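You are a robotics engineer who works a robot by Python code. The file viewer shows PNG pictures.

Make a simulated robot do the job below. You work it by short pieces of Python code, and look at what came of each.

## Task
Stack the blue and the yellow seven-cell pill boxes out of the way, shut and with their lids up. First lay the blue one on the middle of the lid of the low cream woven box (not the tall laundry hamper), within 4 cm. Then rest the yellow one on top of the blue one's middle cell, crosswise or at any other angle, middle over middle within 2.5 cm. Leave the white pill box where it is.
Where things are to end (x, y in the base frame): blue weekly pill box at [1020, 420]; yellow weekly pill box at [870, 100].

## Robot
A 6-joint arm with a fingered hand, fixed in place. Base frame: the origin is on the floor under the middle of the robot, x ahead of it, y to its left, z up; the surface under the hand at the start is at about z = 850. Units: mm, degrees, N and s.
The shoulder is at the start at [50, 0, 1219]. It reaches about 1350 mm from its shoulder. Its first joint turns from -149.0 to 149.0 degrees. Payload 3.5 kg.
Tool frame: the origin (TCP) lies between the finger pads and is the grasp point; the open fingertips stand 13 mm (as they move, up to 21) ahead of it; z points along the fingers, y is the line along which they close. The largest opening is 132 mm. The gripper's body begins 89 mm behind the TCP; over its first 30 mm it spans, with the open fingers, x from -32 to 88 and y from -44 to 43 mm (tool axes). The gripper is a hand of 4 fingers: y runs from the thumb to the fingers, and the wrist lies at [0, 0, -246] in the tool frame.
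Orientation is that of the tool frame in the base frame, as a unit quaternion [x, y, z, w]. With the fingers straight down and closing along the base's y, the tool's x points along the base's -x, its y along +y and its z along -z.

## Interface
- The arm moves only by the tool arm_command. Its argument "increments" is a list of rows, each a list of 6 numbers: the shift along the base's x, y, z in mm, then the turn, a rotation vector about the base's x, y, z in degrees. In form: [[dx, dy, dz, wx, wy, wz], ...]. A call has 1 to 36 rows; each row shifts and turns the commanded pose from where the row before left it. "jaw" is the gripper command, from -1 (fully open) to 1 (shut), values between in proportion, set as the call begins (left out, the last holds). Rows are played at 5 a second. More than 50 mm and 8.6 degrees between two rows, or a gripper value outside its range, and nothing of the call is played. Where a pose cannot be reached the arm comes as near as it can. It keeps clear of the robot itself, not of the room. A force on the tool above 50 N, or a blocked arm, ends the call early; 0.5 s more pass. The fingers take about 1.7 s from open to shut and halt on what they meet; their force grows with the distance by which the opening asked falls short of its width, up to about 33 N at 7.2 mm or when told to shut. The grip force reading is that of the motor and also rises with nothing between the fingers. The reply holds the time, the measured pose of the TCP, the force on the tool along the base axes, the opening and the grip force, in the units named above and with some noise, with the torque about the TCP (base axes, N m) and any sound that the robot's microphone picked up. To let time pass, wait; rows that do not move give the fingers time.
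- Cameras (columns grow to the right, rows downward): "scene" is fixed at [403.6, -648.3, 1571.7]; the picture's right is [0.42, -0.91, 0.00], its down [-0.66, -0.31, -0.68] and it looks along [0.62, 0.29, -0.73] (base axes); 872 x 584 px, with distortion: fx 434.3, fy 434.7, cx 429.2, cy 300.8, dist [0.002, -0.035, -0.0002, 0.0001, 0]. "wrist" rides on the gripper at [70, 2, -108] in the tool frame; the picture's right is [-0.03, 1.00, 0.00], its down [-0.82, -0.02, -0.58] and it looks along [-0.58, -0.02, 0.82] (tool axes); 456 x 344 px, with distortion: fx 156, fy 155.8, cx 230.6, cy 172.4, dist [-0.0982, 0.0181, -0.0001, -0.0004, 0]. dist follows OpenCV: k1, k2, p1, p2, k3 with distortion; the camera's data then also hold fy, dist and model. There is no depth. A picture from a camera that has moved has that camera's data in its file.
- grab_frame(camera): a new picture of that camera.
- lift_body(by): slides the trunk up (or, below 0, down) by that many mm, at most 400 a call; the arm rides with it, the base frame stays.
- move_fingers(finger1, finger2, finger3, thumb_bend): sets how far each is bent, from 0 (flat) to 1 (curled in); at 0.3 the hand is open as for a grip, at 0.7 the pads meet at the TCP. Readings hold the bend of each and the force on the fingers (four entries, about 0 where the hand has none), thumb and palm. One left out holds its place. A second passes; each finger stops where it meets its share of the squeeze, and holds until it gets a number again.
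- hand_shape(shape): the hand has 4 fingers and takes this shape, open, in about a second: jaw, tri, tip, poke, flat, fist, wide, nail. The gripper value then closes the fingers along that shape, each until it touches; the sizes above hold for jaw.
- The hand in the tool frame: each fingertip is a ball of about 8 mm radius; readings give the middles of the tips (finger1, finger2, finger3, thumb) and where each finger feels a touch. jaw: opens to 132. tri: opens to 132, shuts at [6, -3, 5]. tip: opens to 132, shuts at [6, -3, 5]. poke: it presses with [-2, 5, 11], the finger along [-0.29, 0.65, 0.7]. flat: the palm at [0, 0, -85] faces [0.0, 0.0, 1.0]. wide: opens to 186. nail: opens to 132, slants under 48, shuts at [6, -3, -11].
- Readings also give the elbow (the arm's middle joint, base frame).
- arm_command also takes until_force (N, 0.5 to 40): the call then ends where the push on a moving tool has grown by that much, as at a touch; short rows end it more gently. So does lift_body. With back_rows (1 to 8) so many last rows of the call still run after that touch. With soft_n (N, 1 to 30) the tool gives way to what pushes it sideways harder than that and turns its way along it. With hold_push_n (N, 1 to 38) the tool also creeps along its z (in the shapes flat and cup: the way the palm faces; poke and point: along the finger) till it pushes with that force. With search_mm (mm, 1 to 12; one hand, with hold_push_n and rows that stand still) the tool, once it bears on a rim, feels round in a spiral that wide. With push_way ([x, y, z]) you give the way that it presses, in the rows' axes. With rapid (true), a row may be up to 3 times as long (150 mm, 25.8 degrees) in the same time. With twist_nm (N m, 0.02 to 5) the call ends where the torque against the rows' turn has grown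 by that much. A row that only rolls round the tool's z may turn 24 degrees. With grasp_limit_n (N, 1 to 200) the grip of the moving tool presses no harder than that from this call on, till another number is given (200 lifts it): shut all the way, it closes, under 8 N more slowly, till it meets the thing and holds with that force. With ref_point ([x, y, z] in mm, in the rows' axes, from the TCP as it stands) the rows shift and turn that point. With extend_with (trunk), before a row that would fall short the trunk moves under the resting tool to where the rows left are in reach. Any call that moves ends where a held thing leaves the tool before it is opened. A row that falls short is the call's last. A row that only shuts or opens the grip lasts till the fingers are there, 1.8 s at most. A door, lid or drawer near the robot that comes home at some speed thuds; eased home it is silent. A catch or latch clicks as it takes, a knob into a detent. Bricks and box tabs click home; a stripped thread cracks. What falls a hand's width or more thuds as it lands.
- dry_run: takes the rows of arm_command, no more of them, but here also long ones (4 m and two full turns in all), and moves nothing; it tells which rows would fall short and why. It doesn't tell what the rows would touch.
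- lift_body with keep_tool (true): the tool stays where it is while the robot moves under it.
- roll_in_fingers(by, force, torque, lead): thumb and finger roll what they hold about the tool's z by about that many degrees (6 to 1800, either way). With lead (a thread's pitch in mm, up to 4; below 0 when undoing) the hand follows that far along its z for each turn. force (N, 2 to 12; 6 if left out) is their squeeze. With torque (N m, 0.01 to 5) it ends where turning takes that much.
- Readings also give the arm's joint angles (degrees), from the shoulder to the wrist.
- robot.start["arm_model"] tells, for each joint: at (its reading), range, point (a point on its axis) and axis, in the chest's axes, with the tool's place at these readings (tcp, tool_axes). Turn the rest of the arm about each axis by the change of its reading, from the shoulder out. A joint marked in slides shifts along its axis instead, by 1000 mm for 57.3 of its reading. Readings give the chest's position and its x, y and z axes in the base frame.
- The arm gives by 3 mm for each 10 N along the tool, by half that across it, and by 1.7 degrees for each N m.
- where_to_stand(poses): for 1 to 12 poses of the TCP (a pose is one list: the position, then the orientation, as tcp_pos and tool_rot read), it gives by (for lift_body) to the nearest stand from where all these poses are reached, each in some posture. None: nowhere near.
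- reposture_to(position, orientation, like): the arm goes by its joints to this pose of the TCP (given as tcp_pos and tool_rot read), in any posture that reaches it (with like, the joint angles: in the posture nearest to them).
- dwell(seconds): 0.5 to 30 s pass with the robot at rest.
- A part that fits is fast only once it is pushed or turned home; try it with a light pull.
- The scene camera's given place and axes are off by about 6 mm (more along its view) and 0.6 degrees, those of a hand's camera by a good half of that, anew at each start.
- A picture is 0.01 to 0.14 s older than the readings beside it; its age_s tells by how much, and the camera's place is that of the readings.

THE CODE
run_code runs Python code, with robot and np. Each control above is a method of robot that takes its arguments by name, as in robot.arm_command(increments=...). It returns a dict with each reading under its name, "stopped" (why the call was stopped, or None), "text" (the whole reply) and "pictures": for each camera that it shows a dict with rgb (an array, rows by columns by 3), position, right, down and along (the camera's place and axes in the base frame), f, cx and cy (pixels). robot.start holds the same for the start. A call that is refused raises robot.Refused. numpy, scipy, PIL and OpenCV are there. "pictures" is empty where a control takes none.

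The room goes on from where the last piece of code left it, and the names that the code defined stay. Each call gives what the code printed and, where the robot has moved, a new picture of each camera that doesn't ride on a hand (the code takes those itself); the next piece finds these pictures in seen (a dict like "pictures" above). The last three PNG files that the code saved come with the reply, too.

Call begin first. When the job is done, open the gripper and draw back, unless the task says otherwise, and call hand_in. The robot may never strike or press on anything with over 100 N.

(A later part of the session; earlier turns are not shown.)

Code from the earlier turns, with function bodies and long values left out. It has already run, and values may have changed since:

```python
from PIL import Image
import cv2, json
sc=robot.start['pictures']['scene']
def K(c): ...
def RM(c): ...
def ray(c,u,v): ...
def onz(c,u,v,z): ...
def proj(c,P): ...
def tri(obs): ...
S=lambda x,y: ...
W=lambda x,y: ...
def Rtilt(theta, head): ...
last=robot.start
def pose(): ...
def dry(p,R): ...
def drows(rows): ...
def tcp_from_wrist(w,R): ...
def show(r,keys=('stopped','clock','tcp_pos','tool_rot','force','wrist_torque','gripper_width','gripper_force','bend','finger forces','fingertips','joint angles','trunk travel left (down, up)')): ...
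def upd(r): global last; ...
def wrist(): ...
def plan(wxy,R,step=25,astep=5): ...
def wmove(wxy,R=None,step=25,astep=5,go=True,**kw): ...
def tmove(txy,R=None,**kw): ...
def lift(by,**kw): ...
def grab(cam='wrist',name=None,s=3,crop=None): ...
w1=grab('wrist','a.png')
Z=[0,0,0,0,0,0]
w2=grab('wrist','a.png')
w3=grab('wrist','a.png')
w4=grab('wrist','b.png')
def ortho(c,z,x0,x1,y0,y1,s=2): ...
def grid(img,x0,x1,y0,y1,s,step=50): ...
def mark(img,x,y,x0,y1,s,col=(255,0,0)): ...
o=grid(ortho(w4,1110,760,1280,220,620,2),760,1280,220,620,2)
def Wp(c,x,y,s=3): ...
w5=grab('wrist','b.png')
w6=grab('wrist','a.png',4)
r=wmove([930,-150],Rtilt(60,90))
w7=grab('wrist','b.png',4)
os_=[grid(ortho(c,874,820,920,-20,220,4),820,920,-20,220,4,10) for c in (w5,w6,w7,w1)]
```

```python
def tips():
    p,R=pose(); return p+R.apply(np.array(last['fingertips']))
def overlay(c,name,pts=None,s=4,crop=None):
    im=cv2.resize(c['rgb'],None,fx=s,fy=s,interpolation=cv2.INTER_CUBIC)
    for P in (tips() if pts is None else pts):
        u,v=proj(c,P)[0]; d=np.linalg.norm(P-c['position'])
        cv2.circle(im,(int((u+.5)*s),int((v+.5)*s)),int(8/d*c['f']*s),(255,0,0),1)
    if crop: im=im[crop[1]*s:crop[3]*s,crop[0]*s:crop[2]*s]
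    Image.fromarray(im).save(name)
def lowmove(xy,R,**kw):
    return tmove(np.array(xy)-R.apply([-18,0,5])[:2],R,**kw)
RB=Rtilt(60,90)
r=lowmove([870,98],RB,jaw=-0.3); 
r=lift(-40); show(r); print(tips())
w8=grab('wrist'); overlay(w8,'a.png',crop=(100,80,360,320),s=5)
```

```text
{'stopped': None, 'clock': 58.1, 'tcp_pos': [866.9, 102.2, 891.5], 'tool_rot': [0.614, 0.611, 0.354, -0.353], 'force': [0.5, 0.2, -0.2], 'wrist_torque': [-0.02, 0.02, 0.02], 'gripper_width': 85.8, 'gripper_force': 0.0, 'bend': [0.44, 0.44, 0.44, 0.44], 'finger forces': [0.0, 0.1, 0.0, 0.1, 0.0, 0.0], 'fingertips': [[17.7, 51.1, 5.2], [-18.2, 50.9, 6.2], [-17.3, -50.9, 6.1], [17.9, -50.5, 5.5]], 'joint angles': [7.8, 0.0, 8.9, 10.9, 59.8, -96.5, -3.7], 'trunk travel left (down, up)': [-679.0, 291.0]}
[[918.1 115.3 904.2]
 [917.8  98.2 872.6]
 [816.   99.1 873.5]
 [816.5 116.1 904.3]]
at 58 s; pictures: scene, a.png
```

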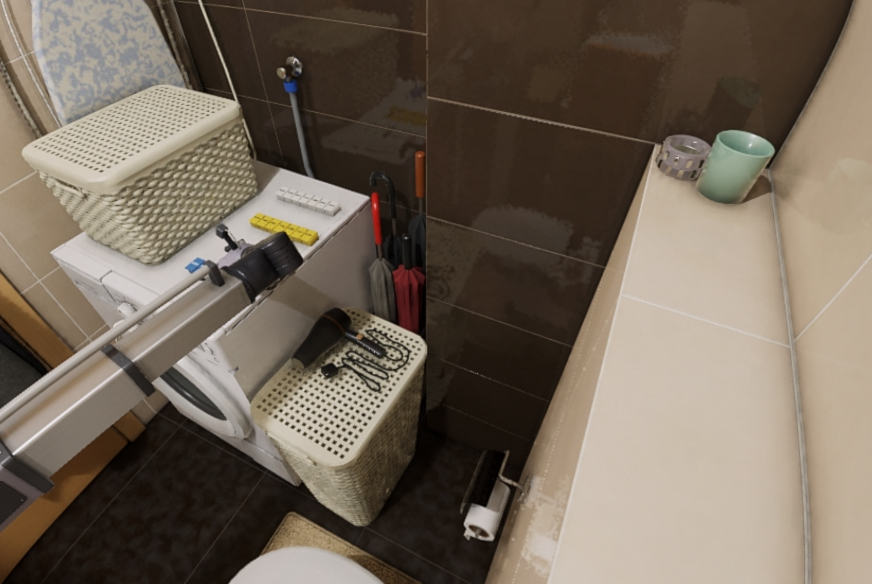

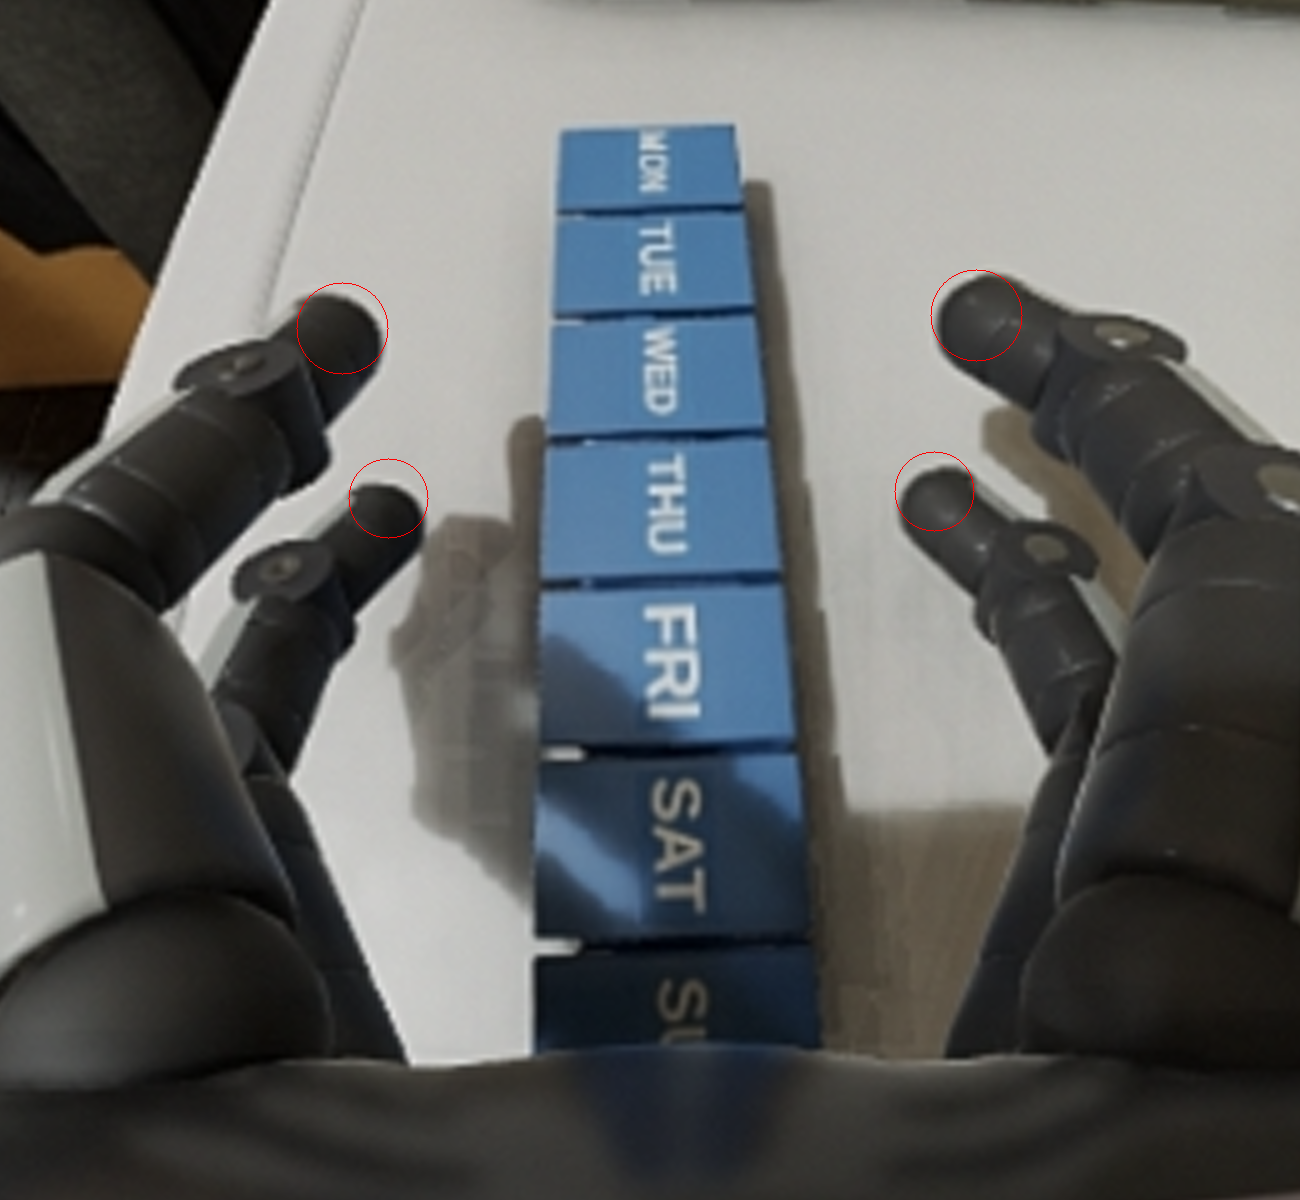

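```python
def shift(dx,dy,**kw):
    n=int(max(1,np.ceil(np.hypot(dx,dy)/20)))
    return upd(robot.arm_command(increments=[[dx/n,dy/n,0,0,0,0]]*n+[Z],**kw))
def lowz():
    p,R=pose(); return (p+R.apply([-18,0,5]))
r=shift(3,0); print(lowz())
r=lift(-9); print(lowz(),r['force'],r['finger forces'])
for i in range(8):
    r=lift(-1.5); r=upd(robot.dwell(seconds=0.5)); print(lowz(),r['force'],r['wrist_torque'],r['finger forces'],r['chest position'])
    if r['force'][2]>1.2 or max(r['finger forces'])>0.8: break
print(r['text'])
w9=grab('wrist'); overlay(w9,'a.png',crop=(100,80,360,320),s=5)
```

```text
[869.8  97.6 871.4]
[869.1  97.  864.1] [0.0, -0.8, 0.0] [0.1, 0.1, 0.0, 0.1, 0.1, 0.0]
[869.3  97.9 862.9] [0.4, 0.0, 1.0] [-0.02, -0.04, 0.0] [0.1, 0.0, 0.0, 0.0, 0.1, 0.0] [-1.0, 0.2, 1004.5]
[869.8  98.  861.3] [0.5, 0.0, -0.3] [0.03, 0.0, 0.03] [0.0, 0.0, 0.0, 0.1, 0.0, 0.1] [0.4, -0.0, 1001.1]
[869.8  98.  860.5] [-0.6, -0.1, -0.7] [0.02, 0.0, -0.01] [0.1, 0.0, 0.1, 0.1, 0.0, 0.0] [0.4, -0.0, 1001.1]
[869.7  97.8 859.6] [-0.4, 0.9, 2.8] [0.02, -0.04, 0.01] [0.0, 1.6, 1.2, 0.1, 0.1, 0.1] [-0.1, 0.0, 998.7]
clock: 63.8
tcp_pos: [869.7, 102.4, 877.7]
tool_rot: [0.613, 0.611, 0.355, -0.354]
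force: [-0.4, 0.9, 2.8]
mean force: [-0.15, 0.52, 3.11]
wrist_torque: [0.02, -0.04, 0.01]
gripper_width: 85.5
gripper_force: 0.0
shape: jaw
bend: [0.44, 0.44, 0.44, 0.44]
finger forces: [0.0, 1.6, 1.2, 0.1, 0.1, 0.1]
fingertips: [[17.7, 51.1, 5.2], [-17.6, 50.7, 4.9], [-17.3, -50.9, 6.1], [17.9, -50.5, 5.5]]
touch: [-, [-23.2, 53.9, 13.9], [-22.4, -53.8, 14.4], -]
joint angles: [7.8, 0.0, 8.9, 10.9, 60.0, -96.5, -3.7]
elbow: [770.1, -96.4, 997.7]
trunk travel left (down, up): [-664.0, 306.0]
chest position: [-0.1, 0.0, 998.7]
chest axes: [[1.0, 0.0, 0.0002], [0.0, 1.0, 0.0], [-0.0002, 0.0, 1.0]]
at 64 s; pictures: scene, a.png
```

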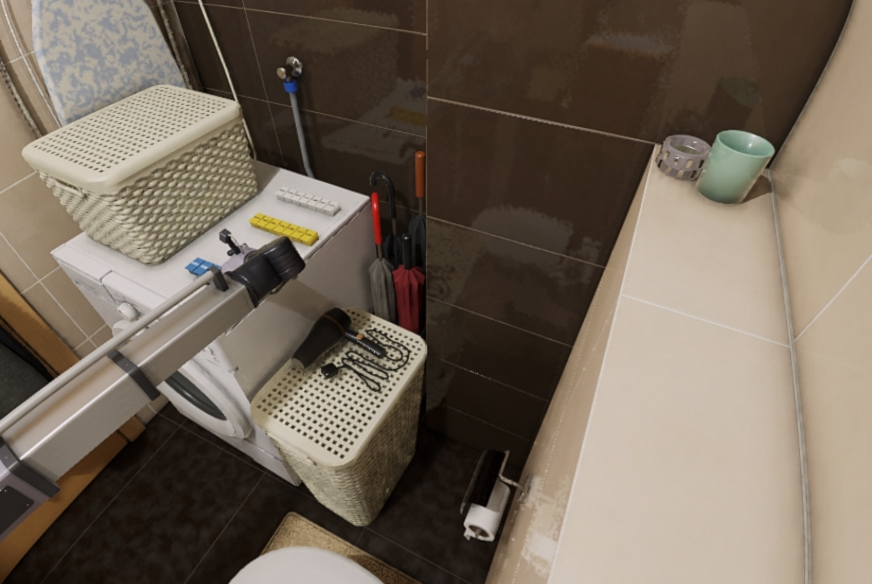

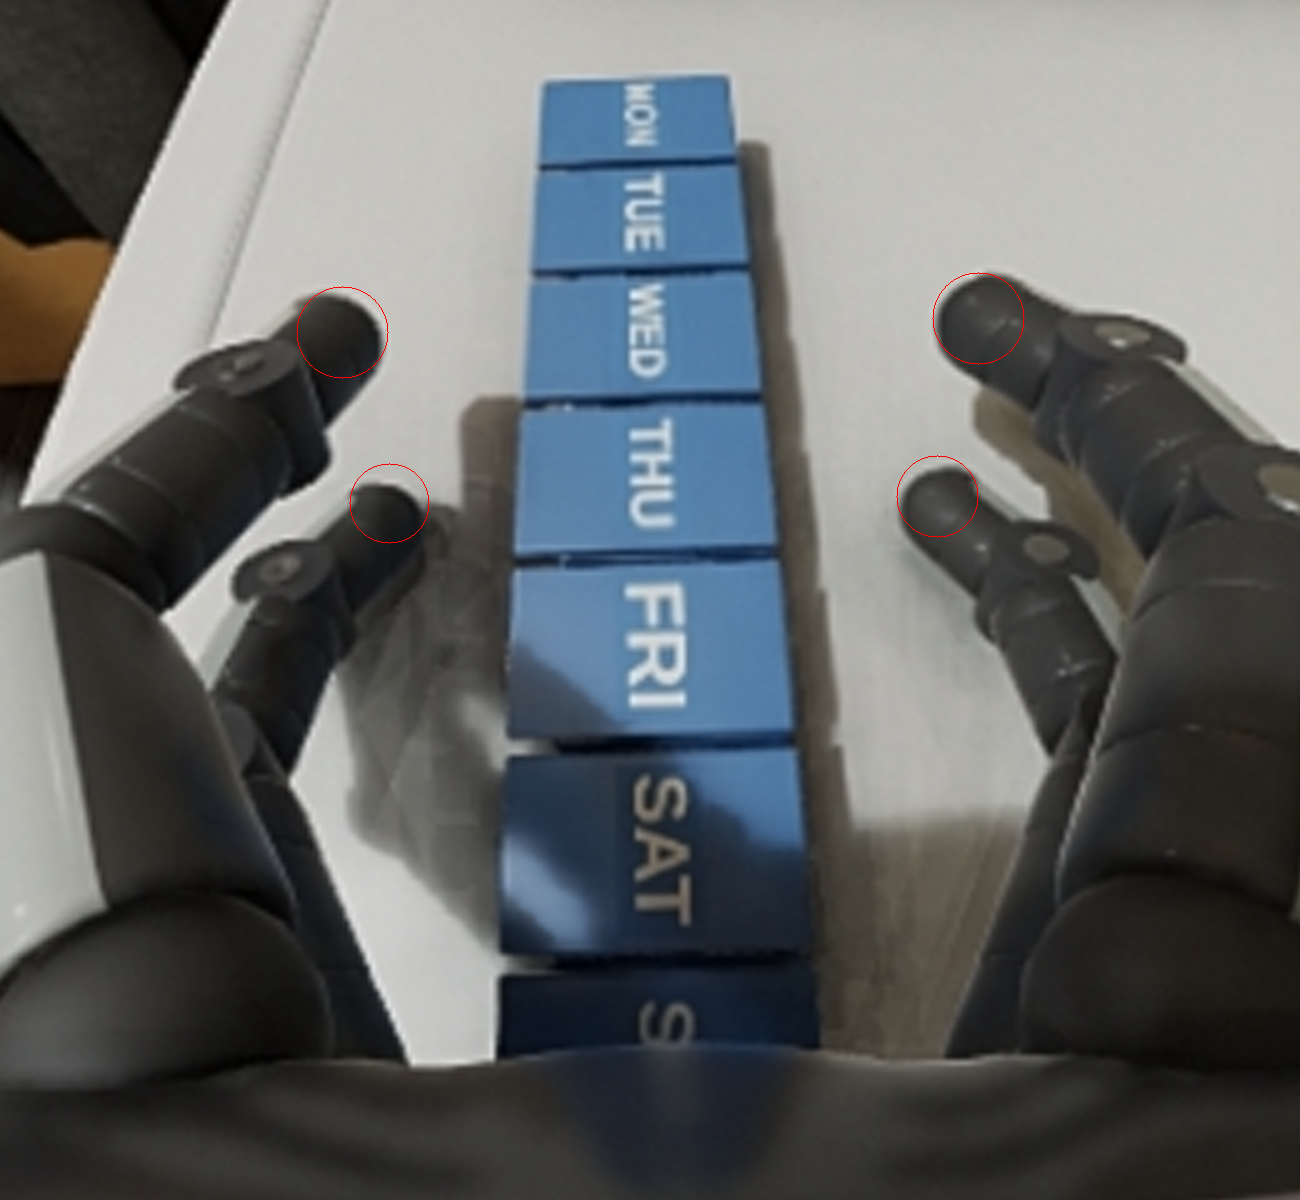

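```python
def jawfor(w): return float(1-w/66)
def brief(r):
    print('\n'.join(l for l in r['text'].split('\n') if not l.startswith(('joint','elbow','chest','shape'))))
r=lift(2.5); print(lowz())
r=upd(robot.arm_command(increments=[Z]*4,jaw=jawfor(50),grasp_limit_n=6)); brief(r)
w10=grab('wrist'); overlay(w10,'a.png',crop=(130,80,330,320),s=5)
r=upd(robot.arm_command(increments=[Z]*6,jaw=jawfor(28),grasp_limit_n=6)); brief(r)
w11=grab('wrist'); overlay(w11,'b.png',crop=(130,80,330,320),s=5)
```

```text
[868.3  98.3 859.6]
clock: 66.7
tcp_pos: [868.3, 102.9, 877.7]
tool_rot: [0.614, 0.61, 0.355, -0.353]
force: [0.4, 0.0, 0.3]
mean force: [0.14, 0.02, -0.1]
wrist_torque: [-0.01, -0.01, -0.01]
gripper_width: 49.7
gripper_force: 0.0
bend: [0.55, 0.55, 0.55, 0.55]
finger forces: [0.0, 0.0, 0.0, 0.0, 0.0, 0.0]
fingertips: [[18.4, 32.5, 5.5], [-17.9, 32.3, 4.6], [-17.6, -33.8, 5.9], [19.1, -32.7, 5.3]]
trunk travel left (down, up): [-667.0, 303.0]
clock: 69.0
tcp_pos: [868.3, 102.8, 877.8]
tool_rot: [0.614, 0.61, 0.354, -0.353]
force: [0.6, 1.1, 0.9]
mean force: [-0.1, -0.15, 0.08]
wrist_torque: [-0.03, -0.04, -0.01]
gripper_width: 28.4
gripper_force: 0.0
bend: [0.62, 0.6, 0.6, 0.62]
finger forces: [0.1, 3.3, 3.1, 0.0, 0.1, 0.1]
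fingertips: [[18.0, 21.8, 5.7], [-18.4, 24.6, 5.4], [-17.9, -24.7, 5.1], [18.7, -21.9, 5.2]]
touch: [-, [-18.2, 18.9, 5.8], [-18.1, -17.1, 6.0], -]
trunk travel left (down, up): [-667.0, 303.0]
at 69 s; pictures: scene, a.png, b.png
```

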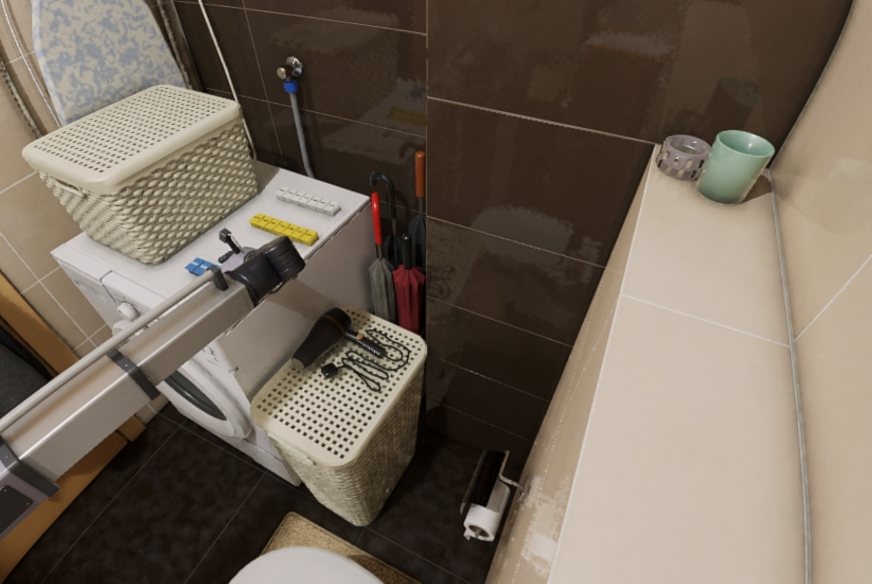

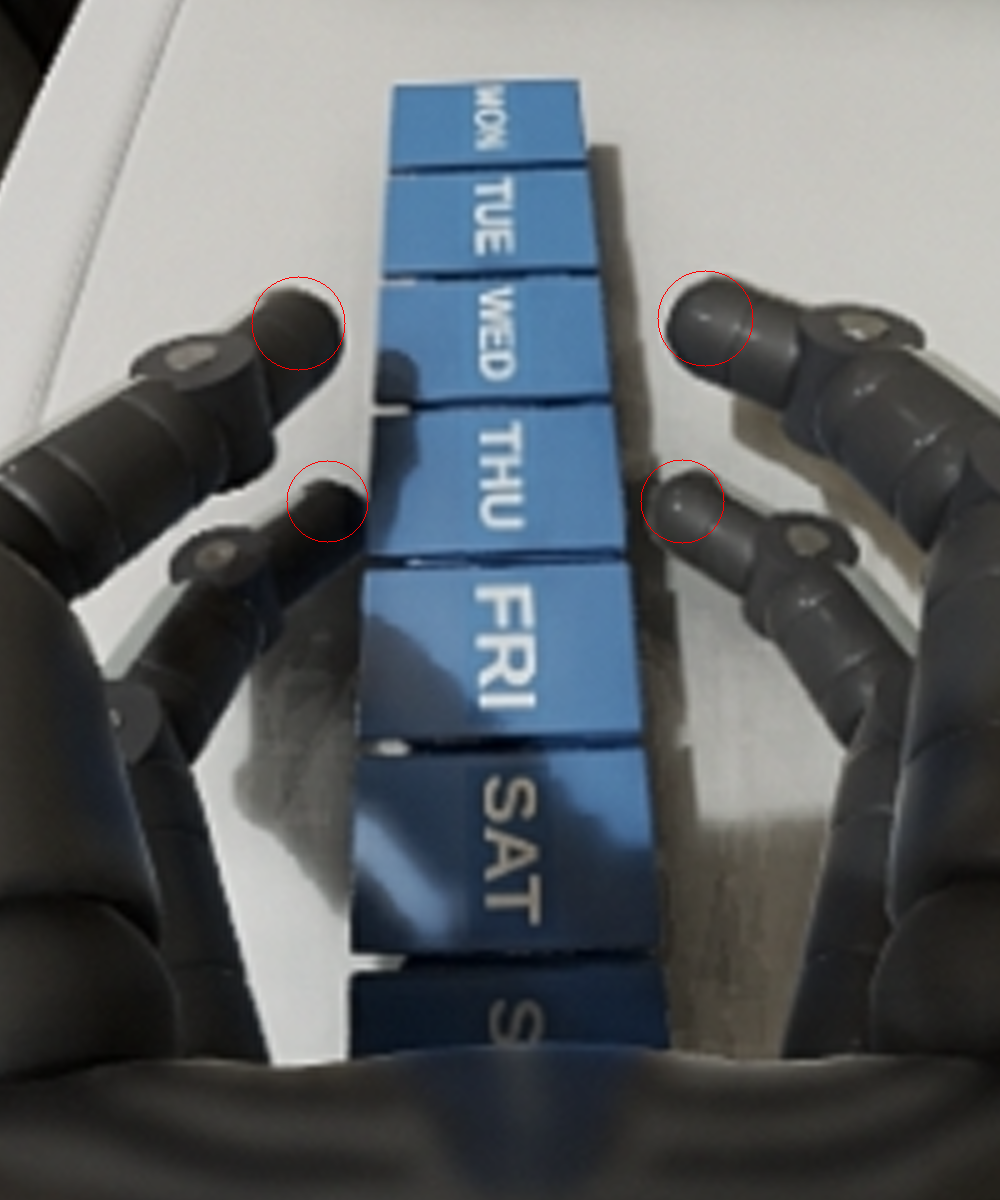

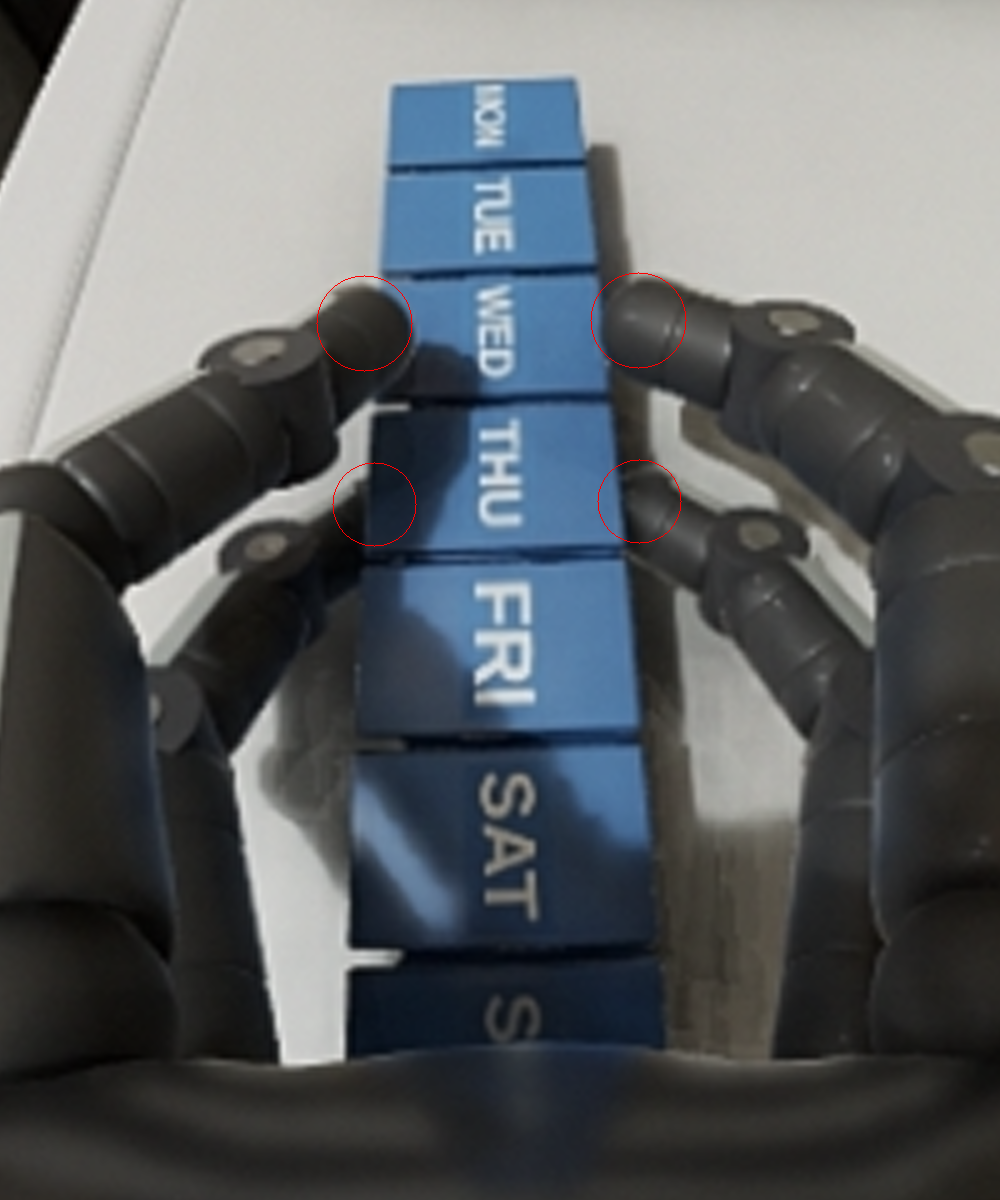

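```python
r=upd(robot.arm_command(increments=[Z]*5,jaw=jawfor(20),grasp_limit_n=24)); brief(r)
r=lift(5); brief(r)
r=lift(12); r=upd(robot.dwell(seconds=1)); brief(r)
w12=grab('wrist'); overlay(w12,'b.png',crop=(130,80,330,320),s=5)
s=grab('scene','a.png',8,(150,200,330,320))
```

```text
clock: 70.9
tcp_pos: [868.1, 102.8, 877.8]
tool_rot: [0.614, 0.61, 0.354, -0.353]
force: [0.2, 0.1, 1.9]
mean force: [-0.09, -0.27, 1.45]
wrist_torque: [0.0, -0.02, -0.01]
gripper_width: 20.5
gripper_force: 0.1
bend: [0.64, 0.6, 0.6, 0.64]
finger forces: [0.0, 8.3, 8.4, 0.1, 0.0, 0.0]
fingertips: [[18.4, 18.0, 5.3], [-17.5, 23.4, 6.7], [-18.3, -23.3, 7.1], [17.8, -17.2, 4.6]]
touch: [-, [-18.6, 18.9, 7.0], [-17.4, -17.5, 7.4], -]
trunk travel left (down, up): [-667.0, 303.0]
clock: 71.8
tcp_pos: [869.6, 103.1, 883.3]
tool_rot: [0.614, 0.61, 0.355, -0.353]
force: [0.0, -0.4, -1.2]
wrist_torque: [0.0, 0.02, 0.03]
gripper_width: 20.5
gripper_force: 0.1
bend: [0.64, 0.6, 0.61, 0.64]
finger forces: [0.0, 12.6, 12.6, 0.0, 0.0, 0.0]
fingertips: [[18.4, 18.0, 5.3], [-17.5, 22.9, 5.5], [-17.6, -22.4, 6.4], [17.8, -17.2, 4.6]]
touch: [-, [-18.1, 17.6, 5.8], [-18.2, -17.2, 6.0], -]
trunk travel left (down, up): [-672.0, 298.0]
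clock: 73.7
tcp_pos: [868.7, 103.0, 894.4]
tool_rot: [0.614, 0.609, 0.356, -0.354]
force: [0.0, -0.6, -0.5]
mean force: [-0.24, 0.02, -0.57]
wrist_torque: [0.0, -0.02, 0.01]
gripper_width: 20.7
gripper_force: 0.0
bend: [0.64, 0.61, 0.61, 0.64]
finger forces: [0.1, 21.0, 20.9, 0.0, 0.0, 0.0]
fingertips: [[18.4, 18.0, 5.3], [-17.5, 22.9, 5.5], [-17.6, -22.4, 6.4], [17.8, -17.2, 4.6]]
touch: [-, [-18.4, 17.7, 6.6], [-18.1, -18.2, 5.7], -]
trunk travel left (down, up): [-684.0, 286.0]
at 74 s; pictures: scene, b.png, a.png
```

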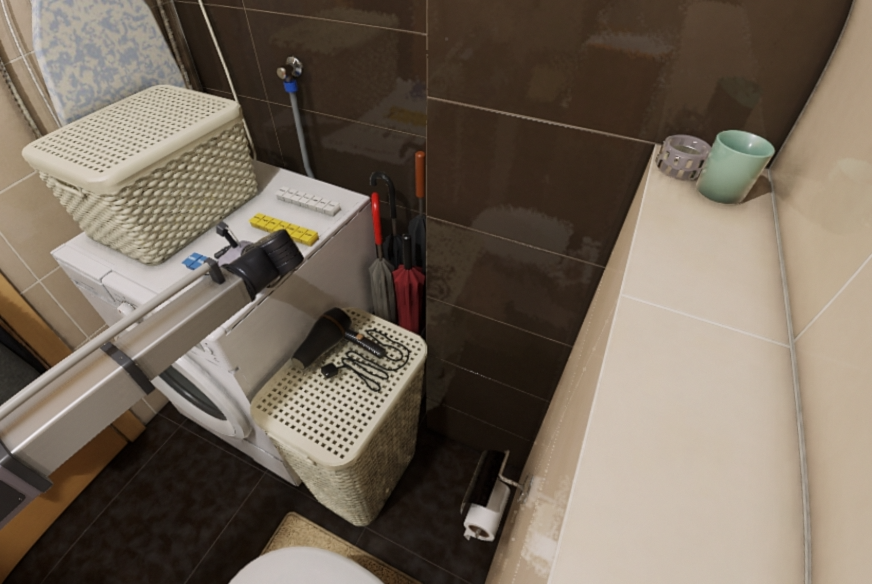

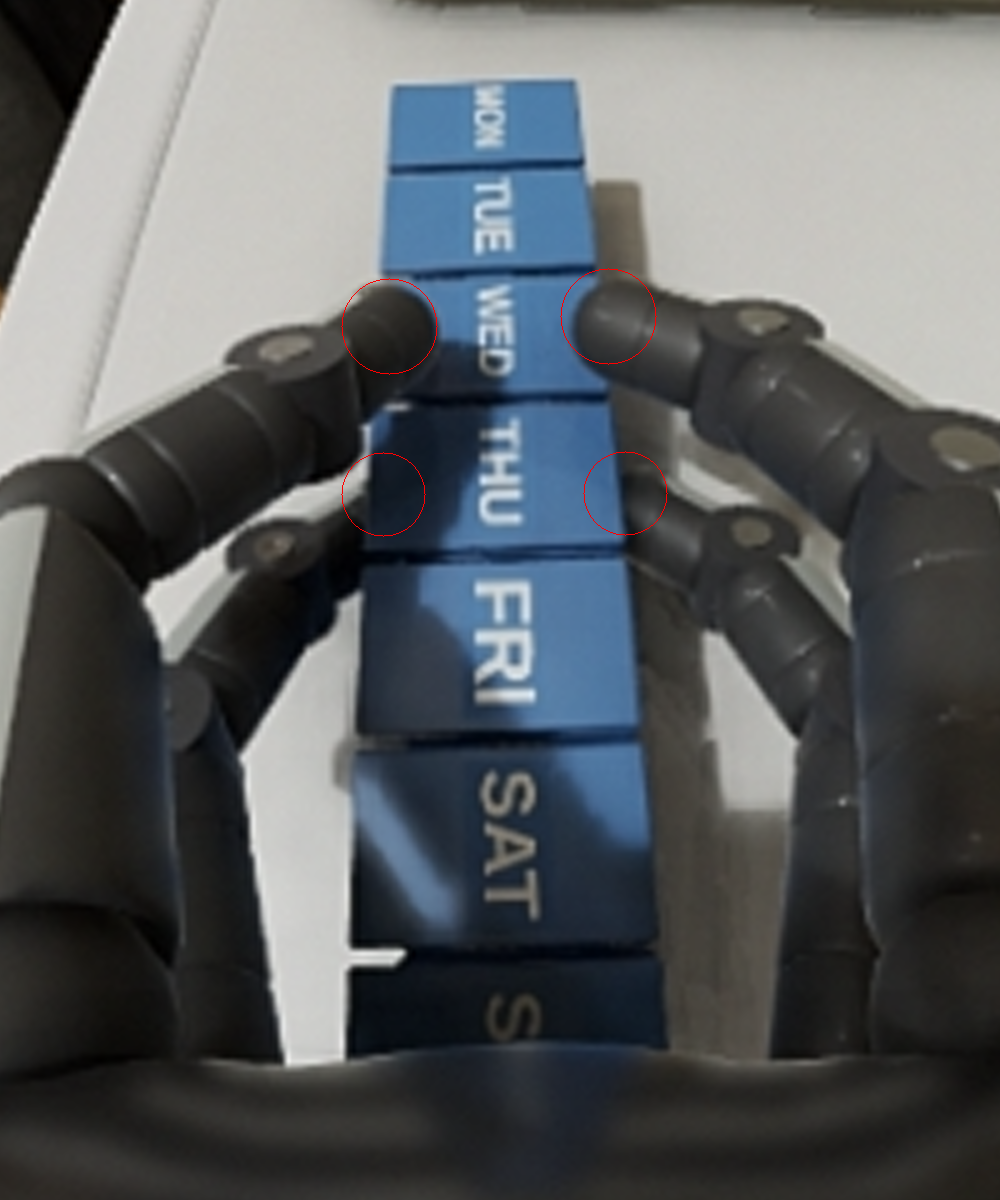

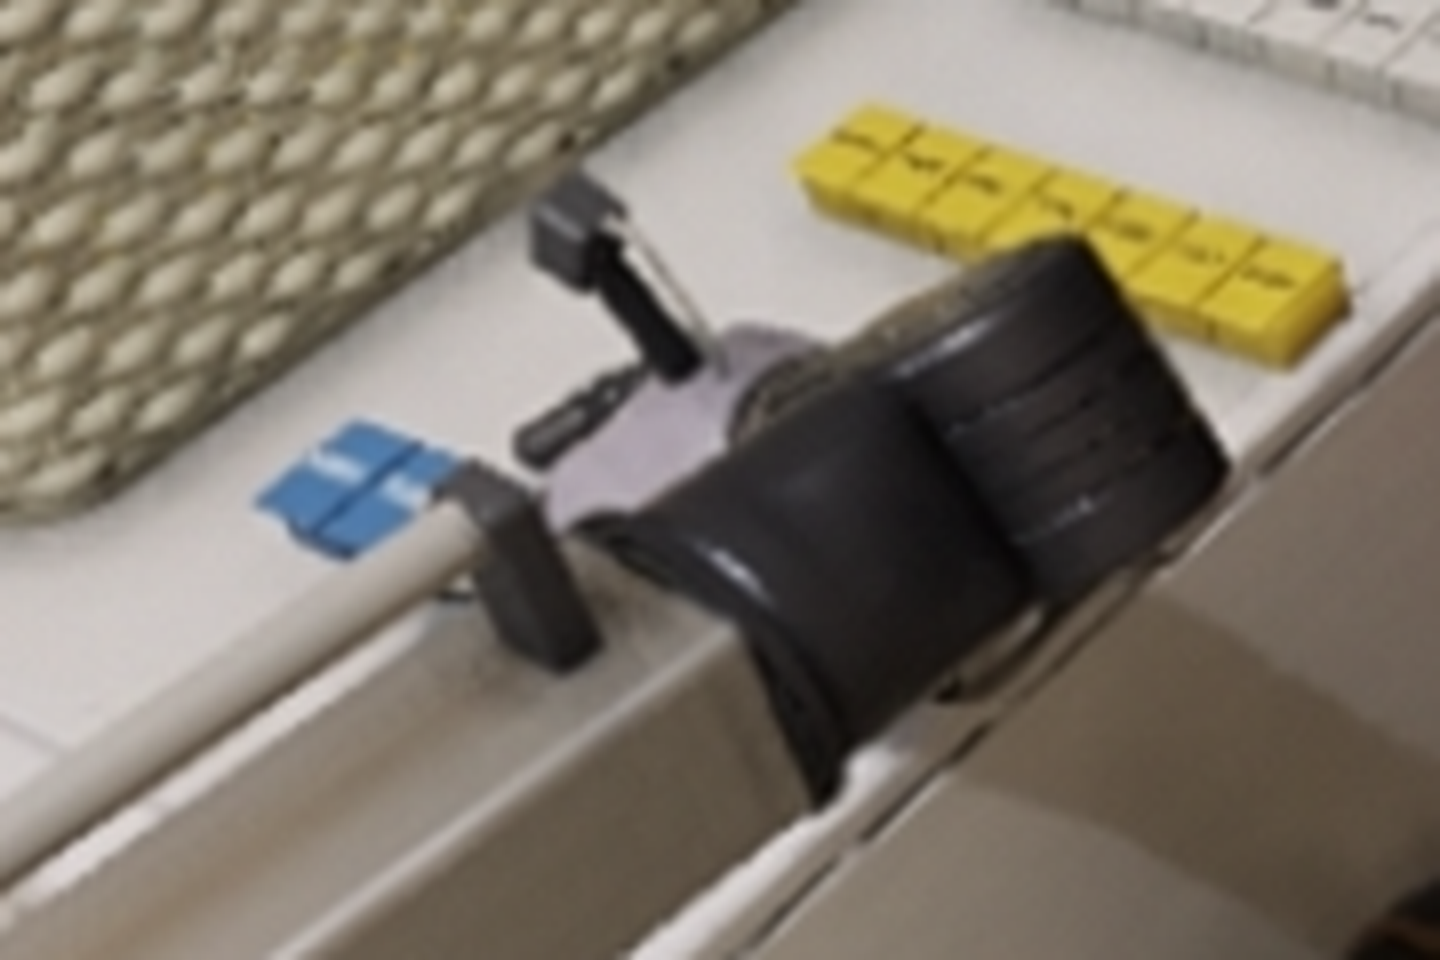

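```python
r=lift(60); show(r,('tcp_pos','finger forces','fingertips'))
r=lift(222); brief(r)
w13=grab('wrist'); overlay(w13,'a.png',s=3); overlay(w13,'b.png',crop=(130,80,330,320),s=5)
print(lowz())
```

```text
{'tcp_pos': [870.5, 101.6, 955.3], 'finger forces': [0.0, 21.9, 21.8, 0.0, 0.0, 0.0], 'fingertips': [[18.4, 18.0, 5.3], [-17.5, 22.9, 5.5], [-17.6, -22.4, 6.4], [17.8, -17.2, 4.6]]}
clock: 77.9
tcp_pos: [869.3, 102.0, 1177.5]
tool_rot: [0.614, 0.61, 0.356, -0.354]
force: [0.4, 0.2, -1.4]
wrist_torque: [-0.02, 0.04, -0.02]
gripper_width: 20.7
gripper_force: 0.1
bend: [0.64, 0.61, 0.61, 0.64]
finger forces: [0.0, 21.8, 21.9, 0.1, 0.0, 0.0]
fingertips: [[18.4, 18.0, 5.3], [-17.5, 22.9, 5.5], [-17.6, -22.4, 6.4], [17.8, -17.2, 4.6]]
touch: [-, [-17.8, 17.6, 6.0], [-17.4, -18.0, 6.4], -]
trunk travel left (down, up): [-966.0, 4.0]
[ 869.3   97.4 1159.4]
at 78 s; pictures: scene, a.png, b.png
```

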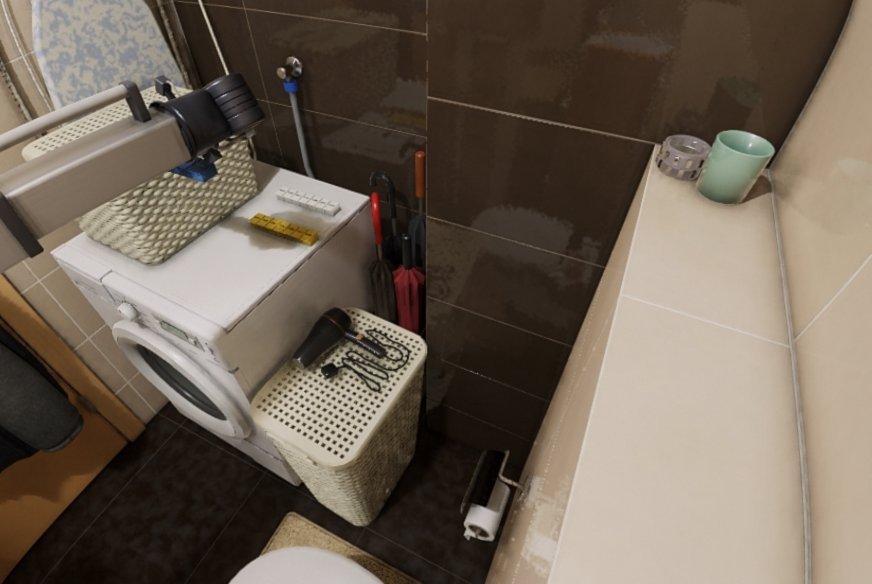

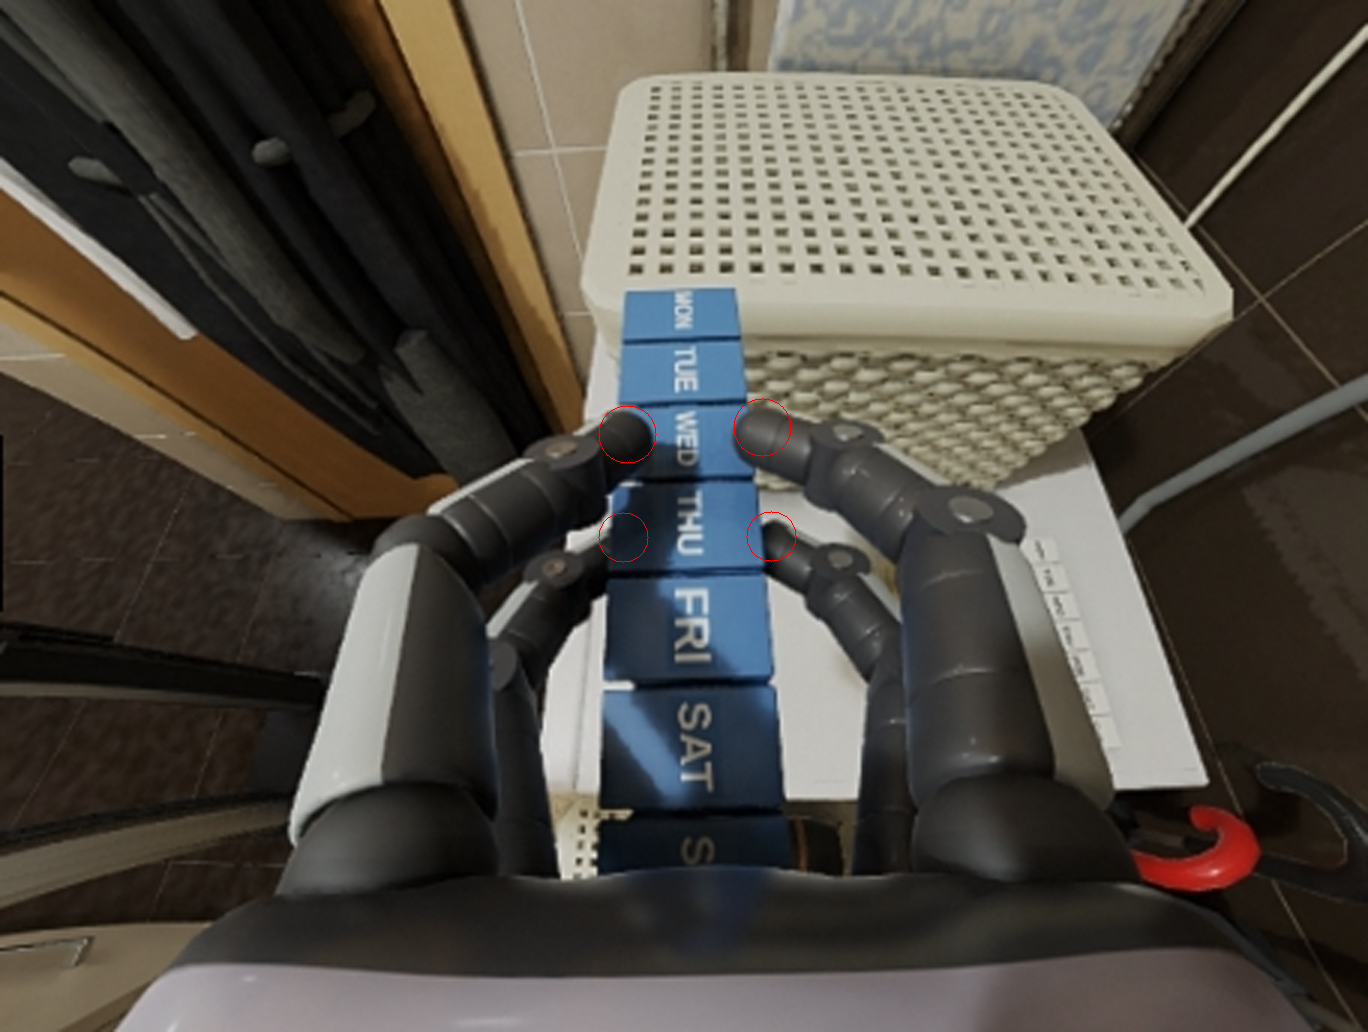

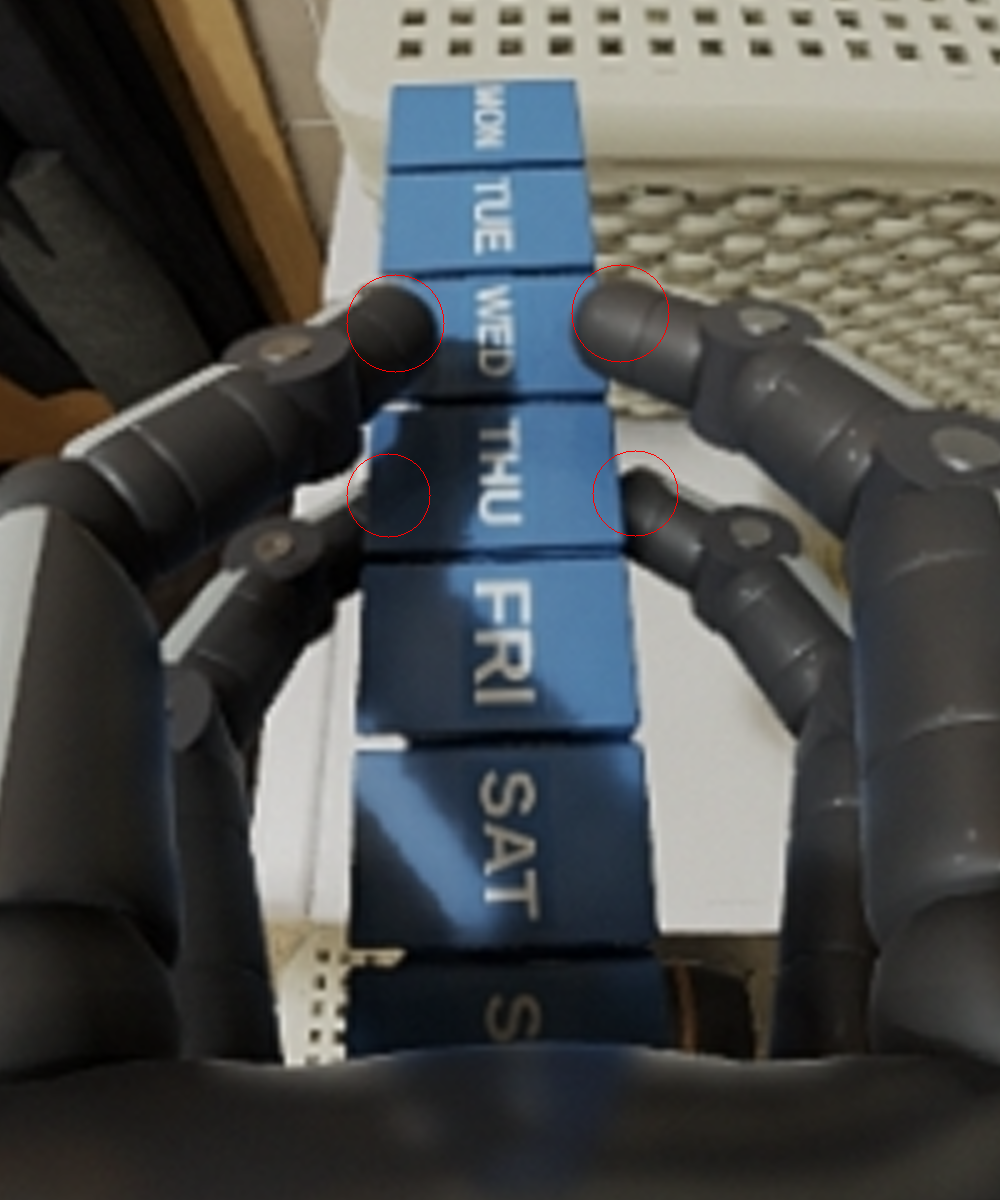

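```python
r=lowmove([1018,98],RB,step=15); 
r=lowmove([1018,416],RB,step=15); r=upd(robot.dwell(seconds=0.5)); print(lowz(),r['force'],r['finger forces'])
r=lift(-28); print(lowz(),r['force'],r['finger forces'])
w14=grab('wrist'); overlay(w14,'a.png',s=3)
s=grab('scene','b.png',5,(0,30,300,230))
```

```text
[1019.5  415.1 1160.2] [-0.1, 0.1, -0.6] [0.0, 22.0, 21.9, 0.1, 0.1, 0.0]
[1018.9  415.9 1133.1] [-0.4, -0.4, -1.5] [0.0, 22.0, 22.0, 0.1, 0.0, 0.2]
at 87 s; pictures: scene, a.png, b.png
```

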